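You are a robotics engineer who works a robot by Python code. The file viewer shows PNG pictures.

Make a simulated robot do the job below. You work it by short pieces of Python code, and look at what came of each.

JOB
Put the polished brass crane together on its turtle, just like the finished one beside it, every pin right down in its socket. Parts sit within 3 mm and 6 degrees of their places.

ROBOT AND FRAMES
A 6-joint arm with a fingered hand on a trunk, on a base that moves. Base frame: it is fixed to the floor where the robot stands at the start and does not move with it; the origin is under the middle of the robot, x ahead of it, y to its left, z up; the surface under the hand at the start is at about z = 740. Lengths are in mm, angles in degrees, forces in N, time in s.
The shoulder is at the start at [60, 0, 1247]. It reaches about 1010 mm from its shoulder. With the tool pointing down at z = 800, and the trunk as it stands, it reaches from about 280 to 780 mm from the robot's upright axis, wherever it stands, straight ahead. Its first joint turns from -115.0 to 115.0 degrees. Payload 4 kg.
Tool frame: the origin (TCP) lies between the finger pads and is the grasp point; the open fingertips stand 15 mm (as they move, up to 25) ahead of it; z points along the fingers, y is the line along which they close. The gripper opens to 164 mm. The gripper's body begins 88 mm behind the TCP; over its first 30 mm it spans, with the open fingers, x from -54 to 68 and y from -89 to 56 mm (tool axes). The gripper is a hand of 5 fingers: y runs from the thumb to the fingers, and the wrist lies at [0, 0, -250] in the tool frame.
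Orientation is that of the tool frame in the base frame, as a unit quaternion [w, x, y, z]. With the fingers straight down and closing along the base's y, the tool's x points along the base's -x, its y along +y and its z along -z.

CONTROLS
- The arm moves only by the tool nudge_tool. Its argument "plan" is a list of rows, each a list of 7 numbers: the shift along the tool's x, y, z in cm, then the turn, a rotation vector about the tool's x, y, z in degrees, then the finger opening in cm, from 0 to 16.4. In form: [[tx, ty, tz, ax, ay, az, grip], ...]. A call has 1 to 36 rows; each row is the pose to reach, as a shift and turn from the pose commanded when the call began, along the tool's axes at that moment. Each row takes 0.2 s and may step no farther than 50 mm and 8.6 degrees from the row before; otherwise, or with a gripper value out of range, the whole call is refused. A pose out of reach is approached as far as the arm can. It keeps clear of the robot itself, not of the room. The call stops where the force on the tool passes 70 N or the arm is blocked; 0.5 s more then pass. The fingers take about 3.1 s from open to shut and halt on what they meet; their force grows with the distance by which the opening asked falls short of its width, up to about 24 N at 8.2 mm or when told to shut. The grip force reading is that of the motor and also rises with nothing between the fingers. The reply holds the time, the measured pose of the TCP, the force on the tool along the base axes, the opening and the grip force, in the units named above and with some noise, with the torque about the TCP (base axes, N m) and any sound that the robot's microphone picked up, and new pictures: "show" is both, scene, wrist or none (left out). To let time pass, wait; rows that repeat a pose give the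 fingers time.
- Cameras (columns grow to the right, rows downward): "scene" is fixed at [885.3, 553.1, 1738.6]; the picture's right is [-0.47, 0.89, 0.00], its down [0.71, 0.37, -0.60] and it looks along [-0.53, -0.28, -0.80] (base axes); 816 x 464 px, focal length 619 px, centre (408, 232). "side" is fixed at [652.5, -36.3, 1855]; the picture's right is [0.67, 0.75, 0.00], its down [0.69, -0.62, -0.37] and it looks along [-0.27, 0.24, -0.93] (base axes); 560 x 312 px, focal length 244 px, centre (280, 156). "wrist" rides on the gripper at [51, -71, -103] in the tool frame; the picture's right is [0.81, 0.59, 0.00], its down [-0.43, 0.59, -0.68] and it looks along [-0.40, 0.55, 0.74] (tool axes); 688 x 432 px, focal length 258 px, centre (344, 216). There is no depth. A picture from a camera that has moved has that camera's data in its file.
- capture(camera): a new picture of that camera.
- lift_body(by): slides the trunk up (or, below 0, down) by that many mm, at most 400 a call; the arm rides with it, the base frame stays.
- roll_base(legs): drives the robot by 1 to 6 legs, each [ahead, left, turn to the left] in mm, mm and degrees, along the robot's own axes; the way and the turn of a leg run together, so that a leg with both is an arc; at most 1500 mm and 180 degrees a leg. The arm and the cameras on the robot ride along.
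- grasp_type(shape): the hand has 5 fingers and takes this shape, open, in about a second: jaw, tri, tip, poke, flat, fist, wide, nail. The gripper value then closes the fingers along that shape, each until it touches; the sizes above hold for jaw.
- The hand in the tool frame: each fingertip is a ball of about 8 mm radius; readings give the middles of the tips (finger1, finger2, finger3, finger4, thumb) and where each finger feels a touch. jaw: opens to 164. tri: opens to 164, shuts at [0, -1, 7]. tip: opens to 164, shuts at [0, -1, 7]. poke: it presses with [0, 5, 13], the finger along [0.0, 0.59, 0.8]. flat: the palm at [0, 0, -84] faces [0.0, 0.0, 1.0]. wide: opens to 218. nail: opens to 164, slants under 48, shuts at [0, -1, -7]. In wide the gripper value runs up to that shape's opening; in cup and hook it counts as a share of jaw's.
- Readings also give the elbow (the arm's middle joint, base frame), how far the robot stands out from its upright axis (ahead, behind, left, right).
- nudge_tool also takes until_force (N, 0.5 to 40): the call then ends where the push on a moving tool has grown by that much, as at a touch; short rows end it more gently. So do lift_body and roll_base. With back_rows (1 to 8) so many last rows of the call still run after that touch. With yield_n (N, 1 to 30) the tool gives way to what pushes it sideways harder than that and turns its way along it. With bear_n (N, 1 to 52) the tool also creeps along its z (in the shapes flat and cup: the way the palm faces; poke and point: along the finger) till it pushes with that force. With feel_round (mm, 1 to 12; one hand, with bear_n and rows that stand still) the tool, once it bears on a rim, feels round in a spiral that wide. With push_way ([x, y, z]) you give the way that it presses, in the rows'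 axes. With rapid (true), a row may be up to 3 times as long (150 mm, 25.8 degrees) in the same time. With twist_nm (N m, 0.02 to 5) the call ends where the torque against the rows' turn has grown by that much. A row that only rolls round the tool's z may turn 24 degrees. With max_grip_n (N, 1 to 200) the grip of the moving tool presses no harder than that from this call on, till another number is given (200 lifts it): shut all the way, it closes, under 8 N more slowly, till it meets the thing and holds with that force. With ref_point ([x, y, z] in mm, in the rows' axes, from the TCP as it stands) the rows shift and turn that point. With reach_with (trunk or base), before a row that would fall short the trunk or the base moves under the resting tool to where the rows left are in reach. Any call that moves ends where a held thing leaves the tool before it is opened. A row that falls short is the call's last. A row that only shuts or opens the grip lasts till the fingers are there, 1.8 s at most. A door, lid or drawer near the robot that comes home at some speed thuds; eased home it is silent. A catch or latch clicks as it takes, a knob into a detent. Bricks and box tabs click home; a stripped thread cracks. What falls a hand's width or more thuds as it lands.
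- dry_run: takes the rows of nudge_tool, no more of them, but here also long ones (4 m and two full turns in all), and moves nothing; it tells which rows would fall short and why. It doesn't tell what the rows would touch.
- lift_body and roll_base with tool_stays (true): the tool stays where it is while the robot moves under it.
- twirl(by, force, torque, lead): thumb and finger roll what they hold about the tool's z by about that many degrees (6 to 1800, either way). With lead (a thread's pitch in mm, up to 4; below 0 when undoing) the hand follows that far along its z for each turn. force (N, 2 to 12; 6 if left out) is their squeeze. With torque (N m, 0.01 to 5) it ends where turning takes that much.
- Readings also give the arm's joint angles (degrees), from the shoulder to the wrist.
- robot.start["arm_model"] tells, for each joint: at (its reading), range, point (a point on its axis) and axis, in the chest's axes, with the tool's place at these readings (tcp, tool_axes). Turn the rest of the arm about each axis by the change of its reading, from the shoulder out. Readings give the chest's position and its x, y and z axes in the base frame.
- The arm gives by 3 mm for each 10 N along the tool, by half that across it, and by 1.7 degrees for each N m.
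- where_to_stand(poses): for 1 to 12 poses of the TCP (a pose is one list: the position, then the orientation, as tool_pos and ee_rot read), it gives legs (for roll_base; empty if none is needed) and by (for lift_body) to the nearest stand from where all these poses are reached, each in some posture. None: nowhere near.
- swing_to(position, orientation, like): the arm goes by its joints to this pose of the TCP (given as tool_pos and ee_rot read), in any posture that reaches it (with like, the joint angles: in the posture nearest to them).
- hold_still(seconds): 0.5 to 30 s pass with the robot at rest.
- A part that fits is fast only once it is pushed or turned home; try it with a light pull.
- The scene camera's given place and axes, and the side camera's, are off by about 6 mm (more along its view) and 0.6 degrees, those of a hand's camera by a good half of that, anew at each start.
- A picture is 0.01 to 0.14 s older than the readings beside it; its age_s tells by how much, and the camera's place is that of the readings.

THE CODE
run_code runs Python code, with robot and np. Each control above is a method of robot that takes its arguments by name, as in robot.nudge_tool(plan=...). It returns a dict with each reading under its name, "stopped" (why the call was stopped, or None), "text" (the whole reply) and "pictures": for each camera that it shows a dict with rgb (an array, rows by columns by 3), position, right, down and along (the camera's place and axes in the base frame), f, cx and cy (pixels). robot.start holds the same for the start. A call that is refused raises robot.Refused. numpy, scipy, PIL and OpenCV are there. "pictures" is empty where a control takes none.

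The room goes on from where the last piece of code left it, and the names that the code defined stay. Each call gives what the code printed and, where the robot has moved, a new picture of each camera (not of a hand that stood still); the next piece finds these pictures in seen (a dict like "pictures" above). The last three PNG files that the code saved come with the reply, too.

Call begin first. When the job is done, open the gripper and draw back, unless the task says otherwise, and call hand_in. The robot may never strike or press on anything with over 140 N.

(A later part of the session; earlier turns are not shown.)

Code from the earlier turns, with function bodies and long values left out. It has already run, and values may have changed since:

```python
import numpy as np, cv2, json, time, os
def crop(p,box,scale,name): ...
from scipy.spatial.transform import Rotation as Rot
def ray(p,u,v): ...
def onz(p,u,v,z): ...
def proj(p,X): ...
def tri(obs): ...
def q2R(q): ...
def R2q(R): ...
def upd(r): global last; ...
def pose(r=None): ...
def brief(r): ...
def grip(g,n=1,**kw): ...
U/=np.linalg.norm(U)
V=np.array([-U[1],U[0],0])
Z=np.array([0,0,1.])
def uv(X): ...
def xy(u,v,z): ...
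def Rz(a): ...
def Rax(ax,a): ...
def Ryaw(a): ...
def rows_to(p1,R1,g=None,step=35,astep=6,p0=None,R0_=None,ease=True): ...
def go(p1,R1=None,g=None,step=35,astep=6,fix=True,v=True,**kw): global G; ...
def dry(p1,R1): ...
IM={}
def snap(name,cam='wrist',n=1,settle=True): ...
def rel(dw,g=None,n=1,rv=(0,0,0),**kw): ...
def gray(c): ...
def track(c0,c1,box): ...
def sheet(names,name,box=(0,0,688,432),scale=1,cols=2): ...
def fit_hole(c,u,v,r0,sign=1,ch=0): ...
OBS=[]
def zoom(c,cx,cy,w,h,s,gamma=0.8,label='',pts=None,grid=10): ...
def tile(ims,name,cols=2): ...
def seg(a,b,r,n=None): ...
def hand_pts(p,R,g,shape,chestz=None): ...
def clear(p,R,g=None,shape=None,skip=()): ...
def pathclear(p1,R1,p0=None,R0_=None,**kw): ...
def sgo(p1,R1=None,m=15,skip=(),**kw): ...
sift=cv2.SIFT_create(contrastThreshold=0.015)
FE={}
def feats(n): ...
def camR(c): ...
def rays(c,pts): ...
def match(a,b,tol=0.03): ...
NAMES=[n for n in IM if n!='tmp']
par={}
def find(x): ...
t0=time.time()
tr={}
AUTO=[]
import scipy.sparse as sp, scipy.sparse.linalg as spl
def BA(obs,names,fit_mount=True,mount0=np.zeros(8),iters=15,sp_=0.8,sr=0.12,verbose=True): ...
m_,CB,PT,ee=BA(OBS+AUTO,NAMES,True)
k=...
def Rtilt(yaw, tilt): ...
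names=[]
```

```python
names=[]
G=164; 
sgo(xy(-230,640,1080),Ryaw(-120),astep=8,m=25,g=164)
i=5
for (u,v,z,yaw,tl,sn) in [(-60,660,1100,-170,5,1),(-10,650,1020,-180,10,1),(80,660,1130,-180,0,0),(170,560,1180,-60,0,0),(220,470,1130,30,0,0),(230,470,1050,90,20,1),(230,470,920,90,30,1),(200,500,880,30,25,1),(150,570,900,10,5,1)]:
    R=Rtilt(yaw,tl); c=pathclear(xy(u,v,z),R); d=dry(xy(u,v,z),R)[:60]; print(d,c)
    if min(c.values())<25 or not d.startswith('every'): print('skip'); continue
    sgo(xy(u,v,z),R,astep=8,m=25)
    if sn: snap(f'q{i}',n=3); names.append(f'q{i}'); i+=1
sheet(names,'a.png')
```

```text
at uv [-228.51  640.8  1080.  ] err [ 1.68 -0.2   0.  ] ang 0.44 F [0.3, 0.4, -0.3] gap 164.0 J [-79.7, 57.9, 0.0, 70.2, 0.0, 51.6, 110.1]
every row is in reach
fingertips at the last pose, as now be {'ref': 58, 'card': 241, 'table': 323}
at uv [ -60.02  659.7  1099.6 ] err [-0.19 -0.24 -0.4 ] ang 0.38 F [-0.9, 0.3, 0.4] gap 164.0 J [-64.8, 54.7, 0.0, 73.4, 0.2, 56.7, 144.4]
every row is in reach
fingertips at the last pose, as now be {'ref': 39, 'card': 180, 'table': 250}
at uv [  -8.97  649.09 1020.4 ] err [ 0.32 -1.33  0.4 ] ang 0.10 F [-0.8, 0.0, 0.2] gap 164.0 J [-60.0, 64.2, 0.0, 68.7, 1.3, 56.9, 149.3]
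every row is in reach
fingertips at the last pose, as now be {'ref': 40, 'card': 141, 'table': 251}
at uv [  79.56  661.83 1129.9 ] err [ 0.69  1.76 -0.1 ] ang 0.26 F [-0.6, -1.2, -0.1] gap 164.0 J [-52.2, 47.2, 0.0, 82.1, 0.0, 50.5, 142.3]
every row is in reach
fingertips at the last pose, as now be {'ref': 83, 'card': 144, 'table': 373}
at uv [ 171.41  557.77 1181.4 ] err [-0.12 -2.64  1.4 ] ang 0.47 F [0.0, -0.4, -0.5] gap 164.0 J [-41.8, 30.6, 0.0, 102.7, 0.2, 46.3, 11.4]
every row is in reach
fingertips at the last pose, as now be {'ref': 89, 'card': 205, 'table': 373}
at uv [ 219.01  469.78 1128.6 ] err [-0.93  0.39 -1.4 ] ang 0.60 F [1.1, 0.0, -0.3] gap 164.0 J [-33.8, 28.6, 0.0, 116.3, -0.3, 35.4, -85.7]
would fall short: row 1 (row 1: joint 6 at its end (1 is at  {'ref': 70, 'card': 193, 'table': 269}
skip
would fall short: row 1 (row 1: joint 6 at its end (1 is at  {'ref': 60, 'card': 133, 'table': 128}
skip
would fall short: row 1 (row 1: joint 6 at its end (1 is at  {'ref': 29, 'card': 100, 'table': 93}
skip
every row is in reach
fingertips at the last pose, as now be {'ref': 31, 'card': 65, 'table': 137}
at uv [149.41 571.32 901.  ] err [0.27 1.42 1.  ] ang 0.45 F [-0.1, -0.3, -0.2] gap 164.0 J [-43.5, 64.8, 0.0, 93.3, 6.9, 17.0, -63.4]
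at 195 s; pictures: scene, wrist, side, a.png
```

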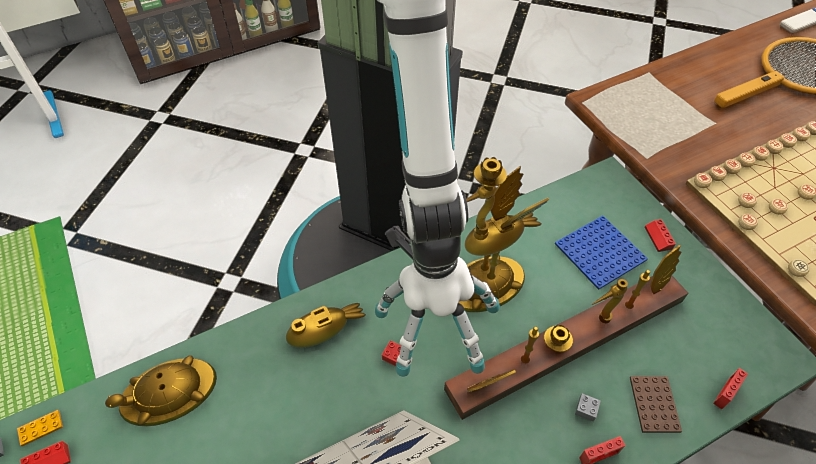

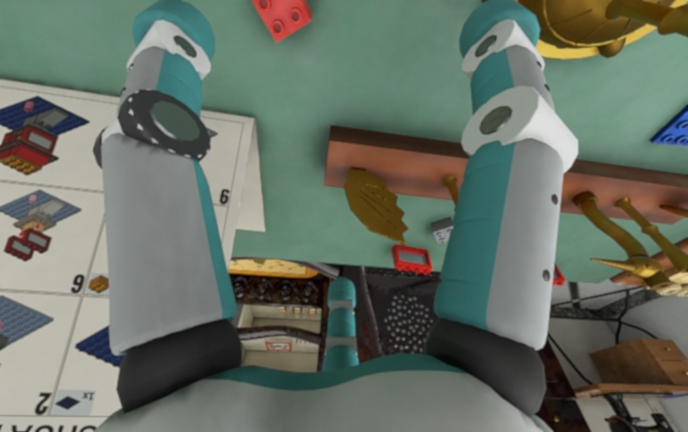

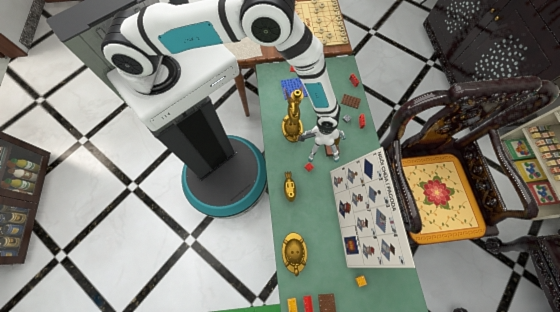

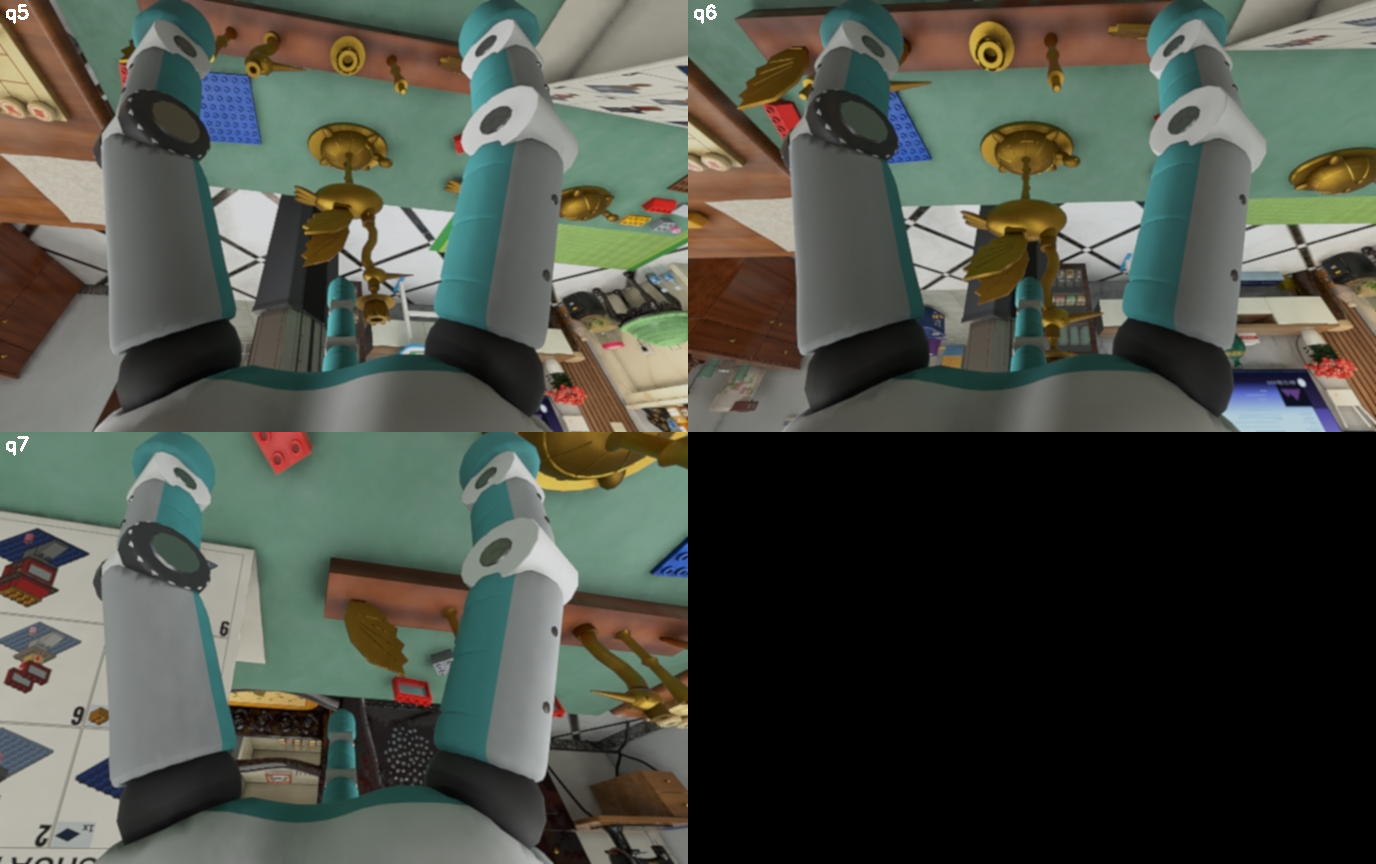

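```python
names=[]
for (u,v,z,yaw,tl,g) in [(120,600,910,45,0,100),(110,640,910,90,0,80),(40,645,930,90,0,80)]:
    R=Rtilt(yaw,tl); G=g; grip(g,2); c=pathclear(xy(u,v,z),R); d=dry(xy(u,v,z),R)[:60]; print(d,c)
    if min(c.values())<25 or not d.startswith('every'): print('skip'); continue
    sgo(xy(u,v,z),R,astep=8,m=25)
    snap(f'q{i}',n=3); names.append(f'q{i}'); i+=1
sheet(names,'a.png')
MATCH={}
def build(NAMES,maxd=450):
    global par
    par={}
    for i,a in enumerate(NAMES):
        for b in NAMES[i+1:]:
            dd=np.linalg.norm(IM[a]['position']-IM[b]['position'])
            if dd<20 or dd>maxd: continue
            if (a,b) not in MATCH: MATCH[a,b]=match(a,b)
            for p,q in MATCH[a,b]: par[find((a,p))]=find((b,q))
    tr={}
    for x in list(par): tr.setdefault(find(x),[]).append(x)
    A=[];k=0;D={}
    for t in tr.values():
        if len(set(n for n,_ in t))<len(t): continue
        o=[(IM[n],*FE[n][0][i]) for n,i in t]; X,e=tri(o)
        if np.abs(e).max()>8 or np.linalg.norm(X)>4000: continue
        for n,i in t: A.append((n,f'a{k}',*FE[n][0][i]))
        D[f'a{k}']=t
        k+=1
    return A,D
```

```text
every row is in reach
fingertips at the last pose, as now be {'ref': 50, 'card': 76, 'table': 140}
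at uv [120.56 601.31 910.9 ] err [1.21 0.75 0.9 ] ang 0.25 F [-0.1, 0.3, 0.1] gap 99.4 J [-47.9, 67.2, 0.0, 84.2, 0.0, 28.4, -87.0]
every row is in reach
fingertips at the last pose, as now be {'ref': 72, 'card': 78, 'table': 153}
at uv [110.19 639.43 908.4 ] err [-0.17 -0.58 -1.6 ] ang 0.38 F [-0.1, -0.2, 0.1] gap 80.0 J [-49.4, 71.2, 0.0, 74.7, -0.6, 34.0, -130.3]
every row is in reach
fingertips at the last pose, as now be {'ref': 79, 'card': 78, 'table': 151}
at uv [ 39.61 644.82 930.6 ] err [-0.42  0.07  0.6 ] ang 0.16 F [0.4, 0.7, -0.9] gap 80.0 J [-55.9, 68.4, 0.0, 76.5, 0.2, 34.9, -124.3]
at 206 s; pictures: scene, wrist, side, a.png
```

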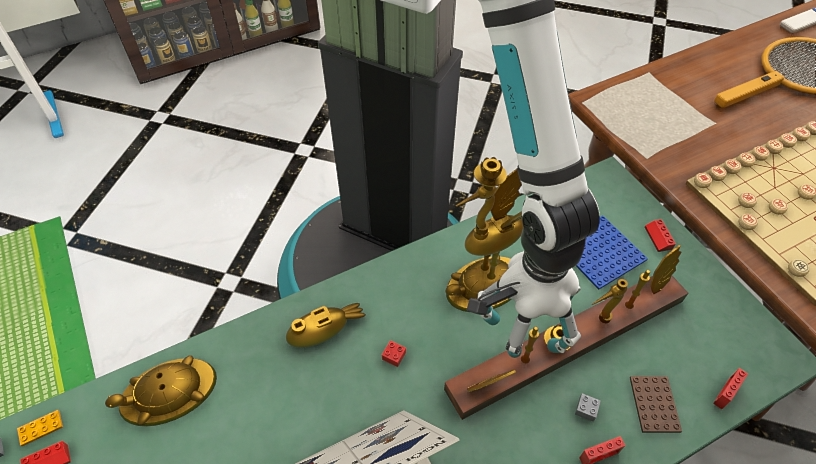

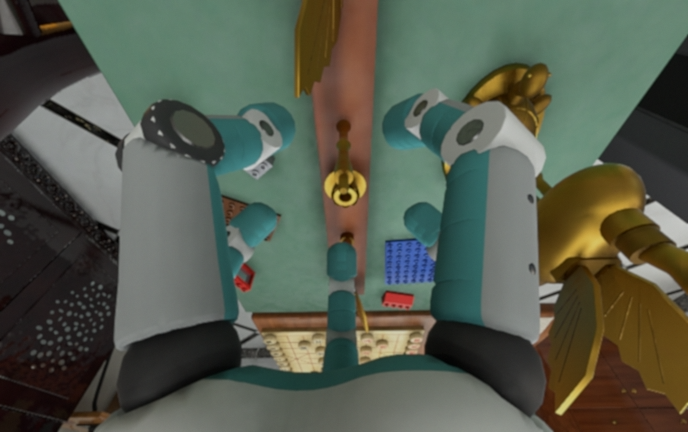

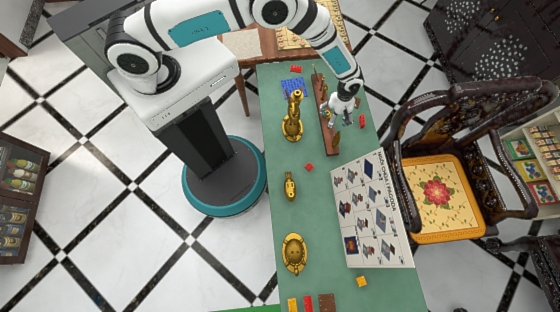

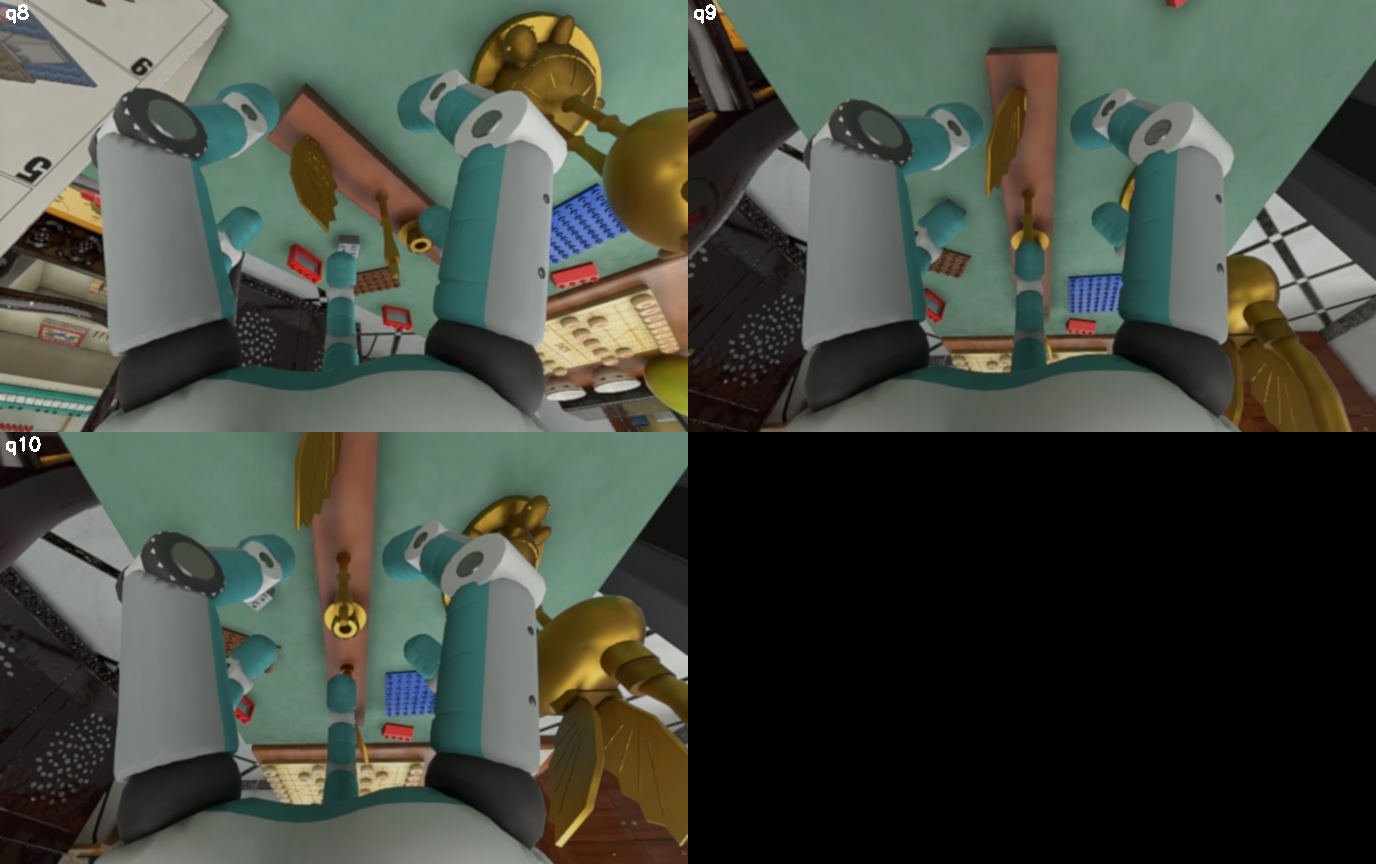

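```python
NAMES=[n for n in IM if n!='tmp']
t0=time.time(); AUTO,TRK=build(NAMES); print(time.time()-t0,len(TRK),{n:sum(1 for o in AUTO if o[0]==n) for n in NAMES})
m_,CB,PT,ee=BA(OBS+AUTO,NAMES,True,sp_=0.75,sr=0.09)
for k in PT:
    if k[0]!='a': print(k,uv(PT[k]))
for n in NAMES[-11:]: print(n,CB[n]['dc'])
XA=np.array([PT[k] for k in PT if k[0]=='a']); q=uv(XA); sel=(abs(q[:,2]-745)<20)&(q[:,1]>330)&(q[:,1]<850)
print(np.histogram(q[sel,2],bins=np.arange(725,766,1)))
```

```text
49.59885931015015 2003 {'t0': 168, 't1': 266, 't2': 43, 't3': 215, 't4': 157, 't5': 159, 't6': 73, 't7': 43, 'b0': 120, 'b1': 157, 'b2': 182, 'b3': 120, 'b4': 67, 'r0': 252, 'r1': 191, 'r2': 125, 'r3': 139, 'r4': 134, 'r5': 160, 'r6': 114, 'r7': 113, 'r8': 123, 'r9': 83, 'r10': 128, 'q0': 86, 'q1': 59, 'q2': 99, 'q3': 142, 'q4': 45, 'q5': 177, 'q6': 203, 'q7': 140, 'q8': 103, 'q9': 167, 'q10': 177}
mount [2.38, -0.271, -2.64, -0.099, -0.102, 0.317, -0.0, 0.0] sd [0.211, 0.817, 0.85, 0.035, 0.037, 0.036, 0.0, 0.0] med px 0.13704372939497114 inl 0.9238154873721561 dc sd [0.62 0.65 0.65 0.06 0.07 0.05]
th0 [569.9  389.81 783.08]
th1 [571.08 411.88 783.23]
N0 [280.25 401.35 790.68]
N1 [299.24 401.19 790.81]
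N2 [299.27 407.95 790.88]
N3 [280.26 408.02 790.83]
F0 [280.27 421.46 790.67]
F1 [299.22 421.14 790.8 ]
F2 [299.43 427.87 790.54]
F3 [280.38 428.03 790.57]
K0 [325.51 409.55 794.72]
K1 [338.66 409.42 794.6 ]
K2 [338.7  419.32 794.65]
K3 [325.54 419.33 794.8 ]
q0 [-0.53 -0.41  0.1   0.03  0.01 -0.14]
q1 [-0.51 -0.31 -1.16 -0.03  0.04  0.06]
q2 [ 0.05 -0.7   0.39 -0.01  0.11  0.04]
q3 [ 0.6  -0.14 -1.71 -0.03 -0.03  0.02]
q4 [-0.79  0.24 -0.93 -0.04 -0.08  0.03]
q5 [-0.22  0.44  0.43 -0.02  0.02 -0.03]
q6 [-0.67  0.6  -0.05  0.03 -0.08 -0.03]
q7 [-0.38  0.85 -0.25  0.08  0.01  0.01]
q8 [-0.4   0.85  0.24  0.01 -0.05 -0.01]
q9 [ 0.62  0.23  0.37 -0.03  0.02  0.03]
q10 [ 1.8  -0.34 -0.36 -0.02 -0.05  0.03]
(array([ 2,  2,  1,  0,  2,  1,  1,  2,  1,  1,  0,  0,  2,  4,  5,  4,  2,  5,  7,  4,  8,  7, 10,  8,  5,  5,  8,  6,  7,  6, 10,  7,  5,  4, 11,  2,  7,  7,
       13,  5]), array([725, 726, 727, 728, 729, 730, 731, 732, 733, 734, 735, 736, 737, 738, 739, 740, 741, 742, 743, 744, 745, 746, 747, 748, 749, 750, 751, 752, 753, 754,
       755, 756, 757, 758, 759, 760, 761, 762, 763, 764, 765]))
at 206 s; pictures: none, as the robot has not moved
```

```python
def ortho(c,O,ex,ey,xr,yr,s=6,gamma=0.7,label='',grid=10,yoff=0,xoff=0):
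    xs=np.arange(xr[0],xr[1],1/s)+0.5/s; ys=np.arange(yr[1],yr[0],-1/s)-0.5/s
    X=np.array(O)[None,None]+xs[None,:,None]*np.array(ex)+ys[:,None,None]*np.array(ey)
    pp=(proj(c,X)-0.5).astype(np.float32)
    a=cv2.remap(c['rgb'],pp[...,0],pp[...,1],cv2.INTER_CUBIC)
    a=((a/255.)**gamma*255).astype(np.uint8)
    if grid:
        gx=np.arange(np.ceil(xr[0]/grid)*grid,xr[1],grid); gy=np.arange(np.ceil(yr[0]/grid)*grid,yr[1],grid)
        for x in gx:
            X_=int((x-xr[0])*s); cv2.putText(a,'%d'%(x+xoff),(X_-8,12),0,0.36,(255,255,255),1)
            for y in gy: cv2.circle(a,(X_,int((yr[1]-y)*s)),1,(0,255,255),-1)
        for y in gy: cv2.putText(a,'%d'%(y+yoff),(2,int((yr[1]-y)*s)+4),0,0.36,(255,255,255),1)
    cv2.putText(a,label,(25,a.shape[0]-6),0,0.5,(255,255,255),2)
    return a
def axview(c,u,v,zr,w=20,s=6,label=''):
    O=xy(u,v,0); d=O-c['position']; d[2]=0; d/=np.linalg.norm(d); ex=np.cross(d,Z)
    a=ortho(c,O,ex,Z,(-w,w),zr,s,label=label+' %d'%np.degrees(np.arctan2(d@V,d@U)))
    cv2.line(a,(w*s,14),(w*s,a.shape[0]),(255,0,0),1); return a
tile([axview(CB[n],21,643,(750,875),label=n) for n in ['r2','r3','r4','q6','q8','q10','r1']],'a.png',cols=7)
tile([axview(CB[n],-207,641,(750,875),label=n) for n in ['r5','r6','r7','r9','r10','q0','q1']],'b.png',cols=7)
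```

```text
at 206 s; pictures: a.png, b.png
```

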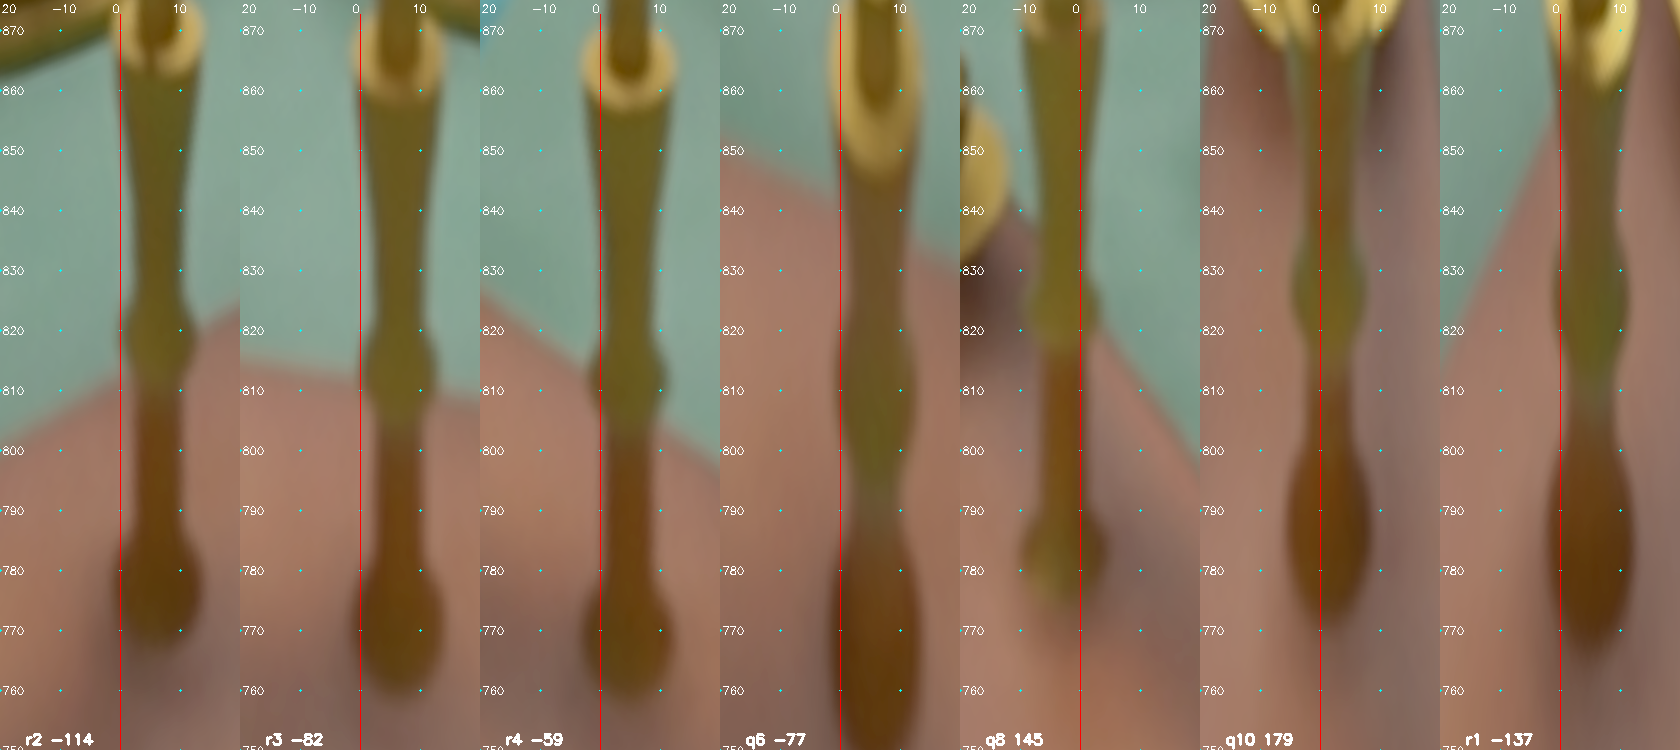

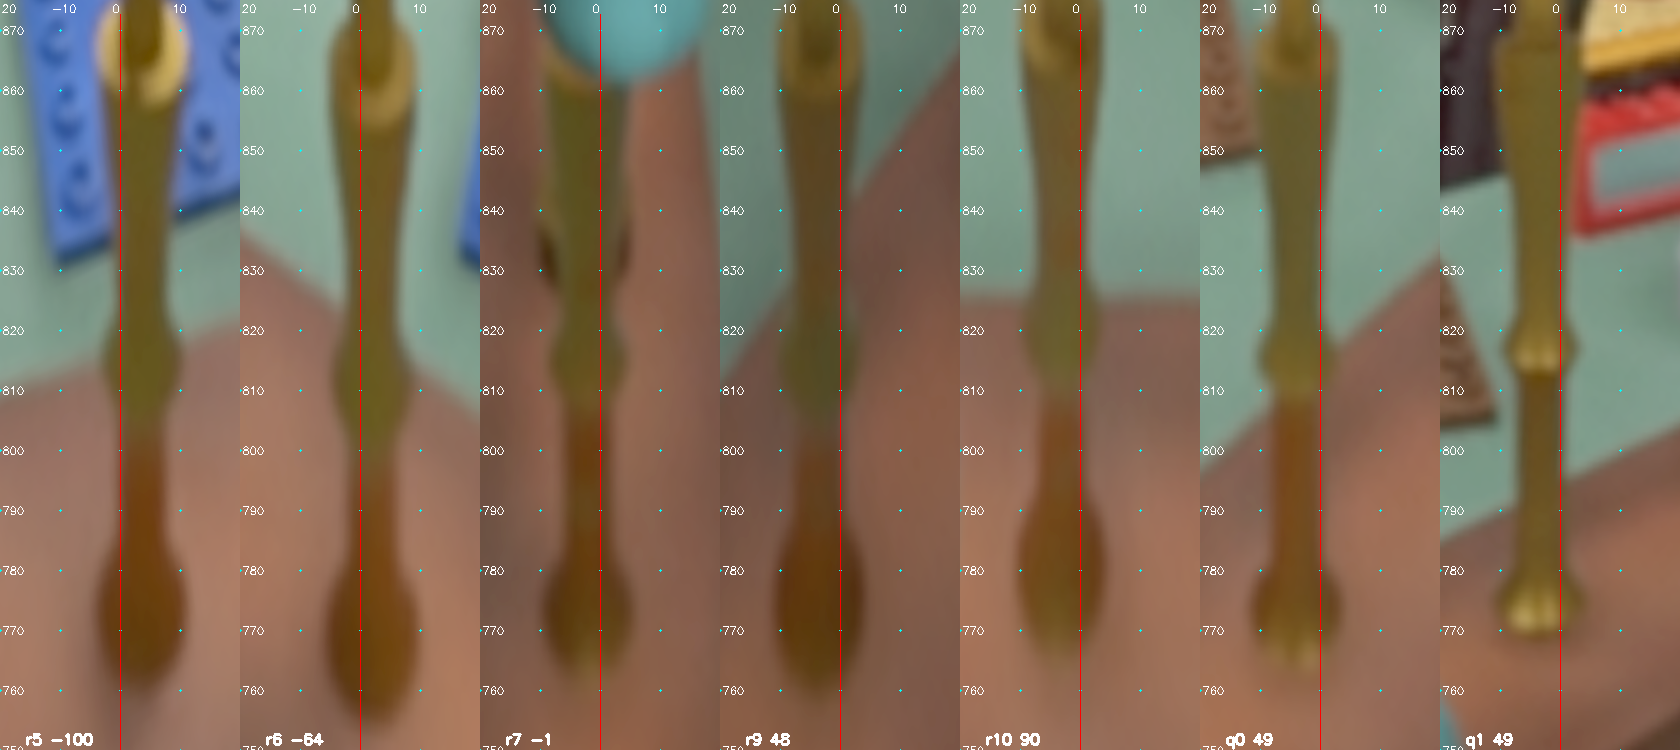

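```python
tile([axview(CB[n],14.6,644.4,(755,900),label=n) for n in ['r2','r3','r4','q8']]+[axview(CB[n],-210.2,643,(755,900),label=n) for n in ['r5','q0','q1']],'a.png',cols=7)
tile([ortho(CB[n],xy(-152,643,0),U,Z,(-25,70),(755,920),s=4,label=n) for n in ['r4','r5','q5','q7']]+[axview(CB[n],-152,643,(755,920),w=47,s=4,label=n) for n in ['q0','q1','r8','r6']],'b.png',cols=4)
tile([axview(CB[n],-47,644,(750,850),w=35,s=6,label=n) for n in ['r2','r3','r4','r5','q0','q1','q8','q10']],'c.png',cols=4)
```

```text
at 206 s; pictures: a.png, b.png, c.png
```

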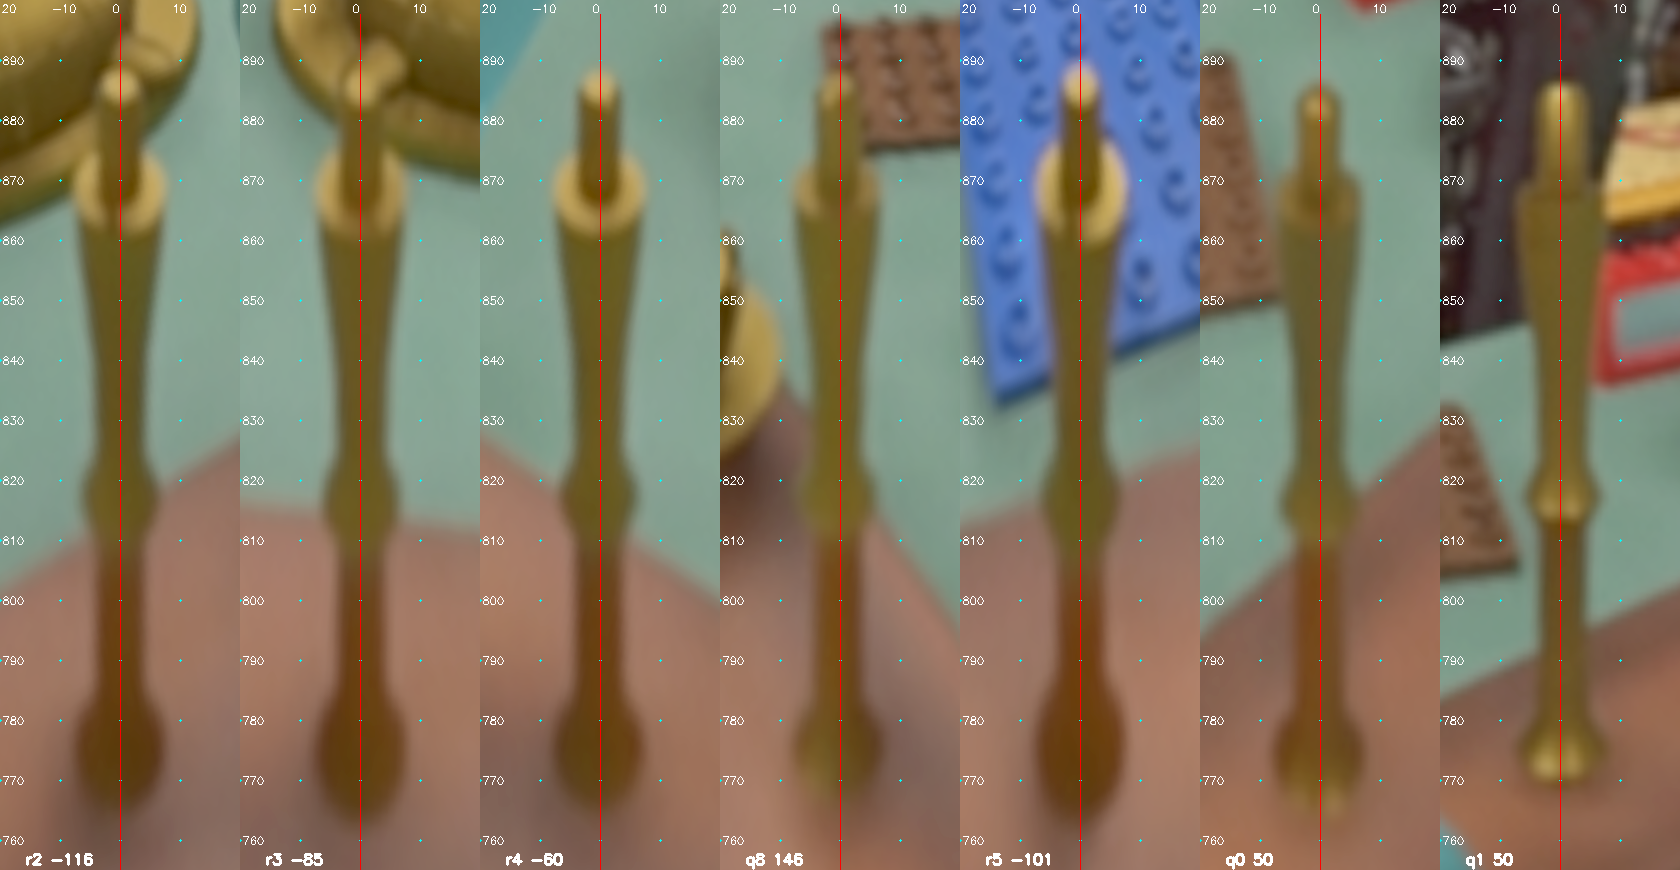

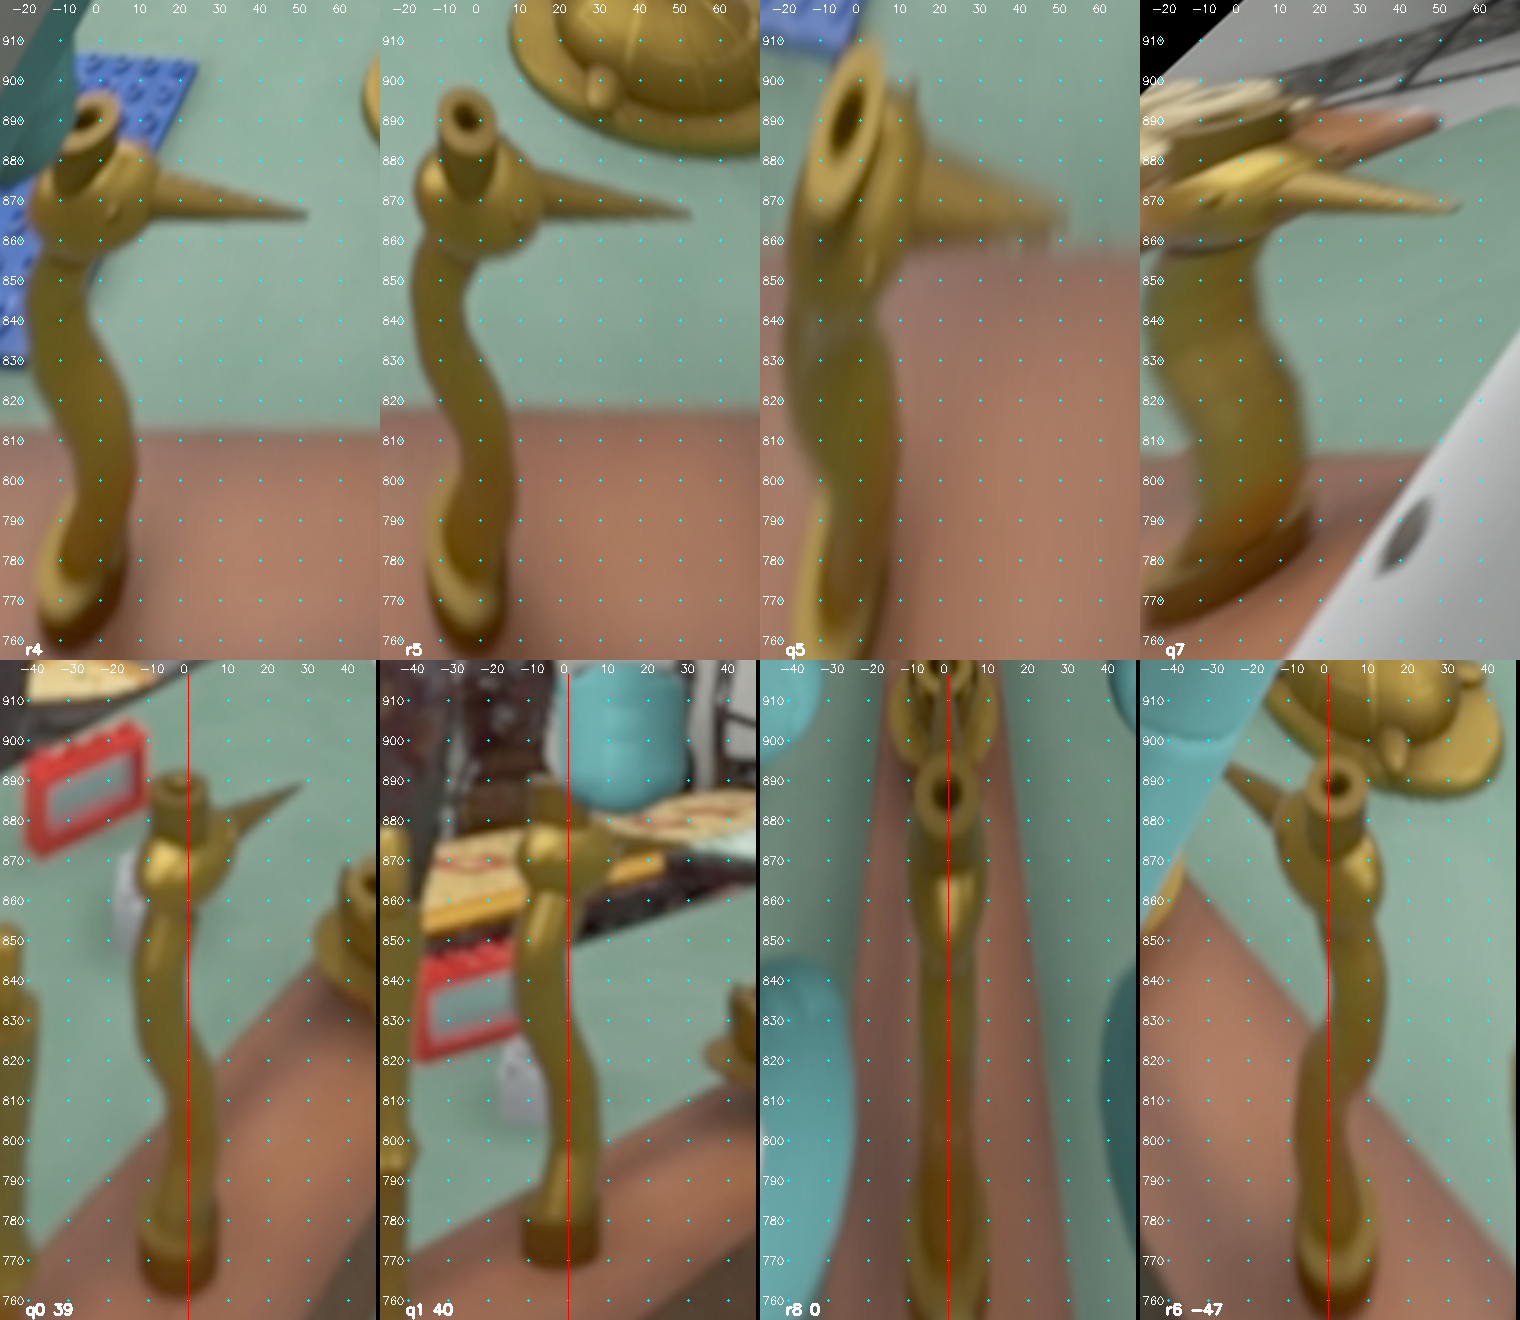

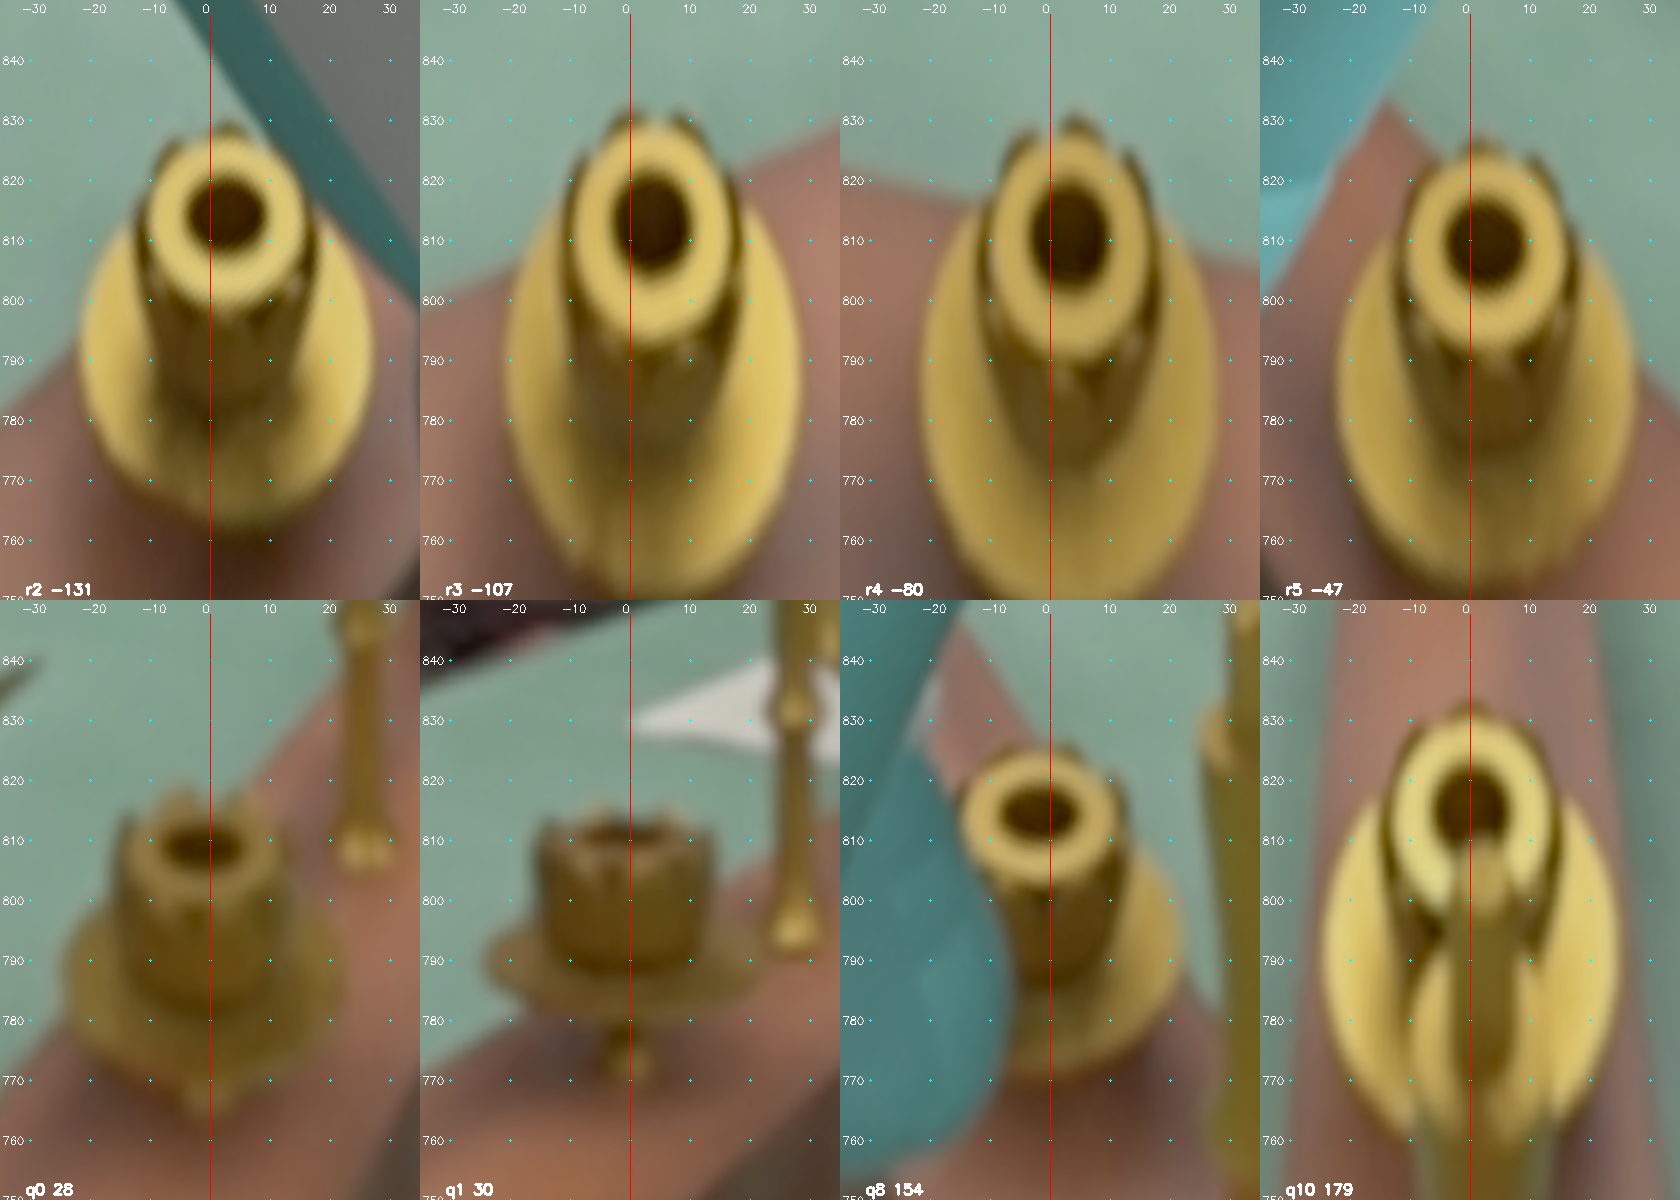

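```python
def wingview(n,u,v,lean,label=None,s=5):
    ey=Z*np.cos(np.radians(lean))+V*np.sin(np.radians(lean))
    return ortho(CB[n],xy(u,v,772),U,ey,(-60,35),(-15,115),s,label=label or n)
tile([wingview(n,125,645,20) for n in ['q7','q8','r1','r0']]+[wingview(n,-275,642,-20) for n in ['r6','r5','r7','r3']],'a.png',cols=4)
tile([zoom(CB['q9'],320,140,70,130,6,label='q9'),zoom(CB['r2'],350,165,90,40,6,label='r2'),zoom(CB['r9'],420,70,100,100,6,label='r9'),zoom(CB['q0'],435,45,100,80,6,label='q0')],'b.png',cols=2)
tile([ortho(CB[n],xy(0,469,0),U,Z,(-110,90),(740,1100),s=3,label=n,grid=20) for n in ['q5','q6','r2']],'c.png',cols=3)
```

```text
at 206 s; pictures: a.png, b.png, c.png
```

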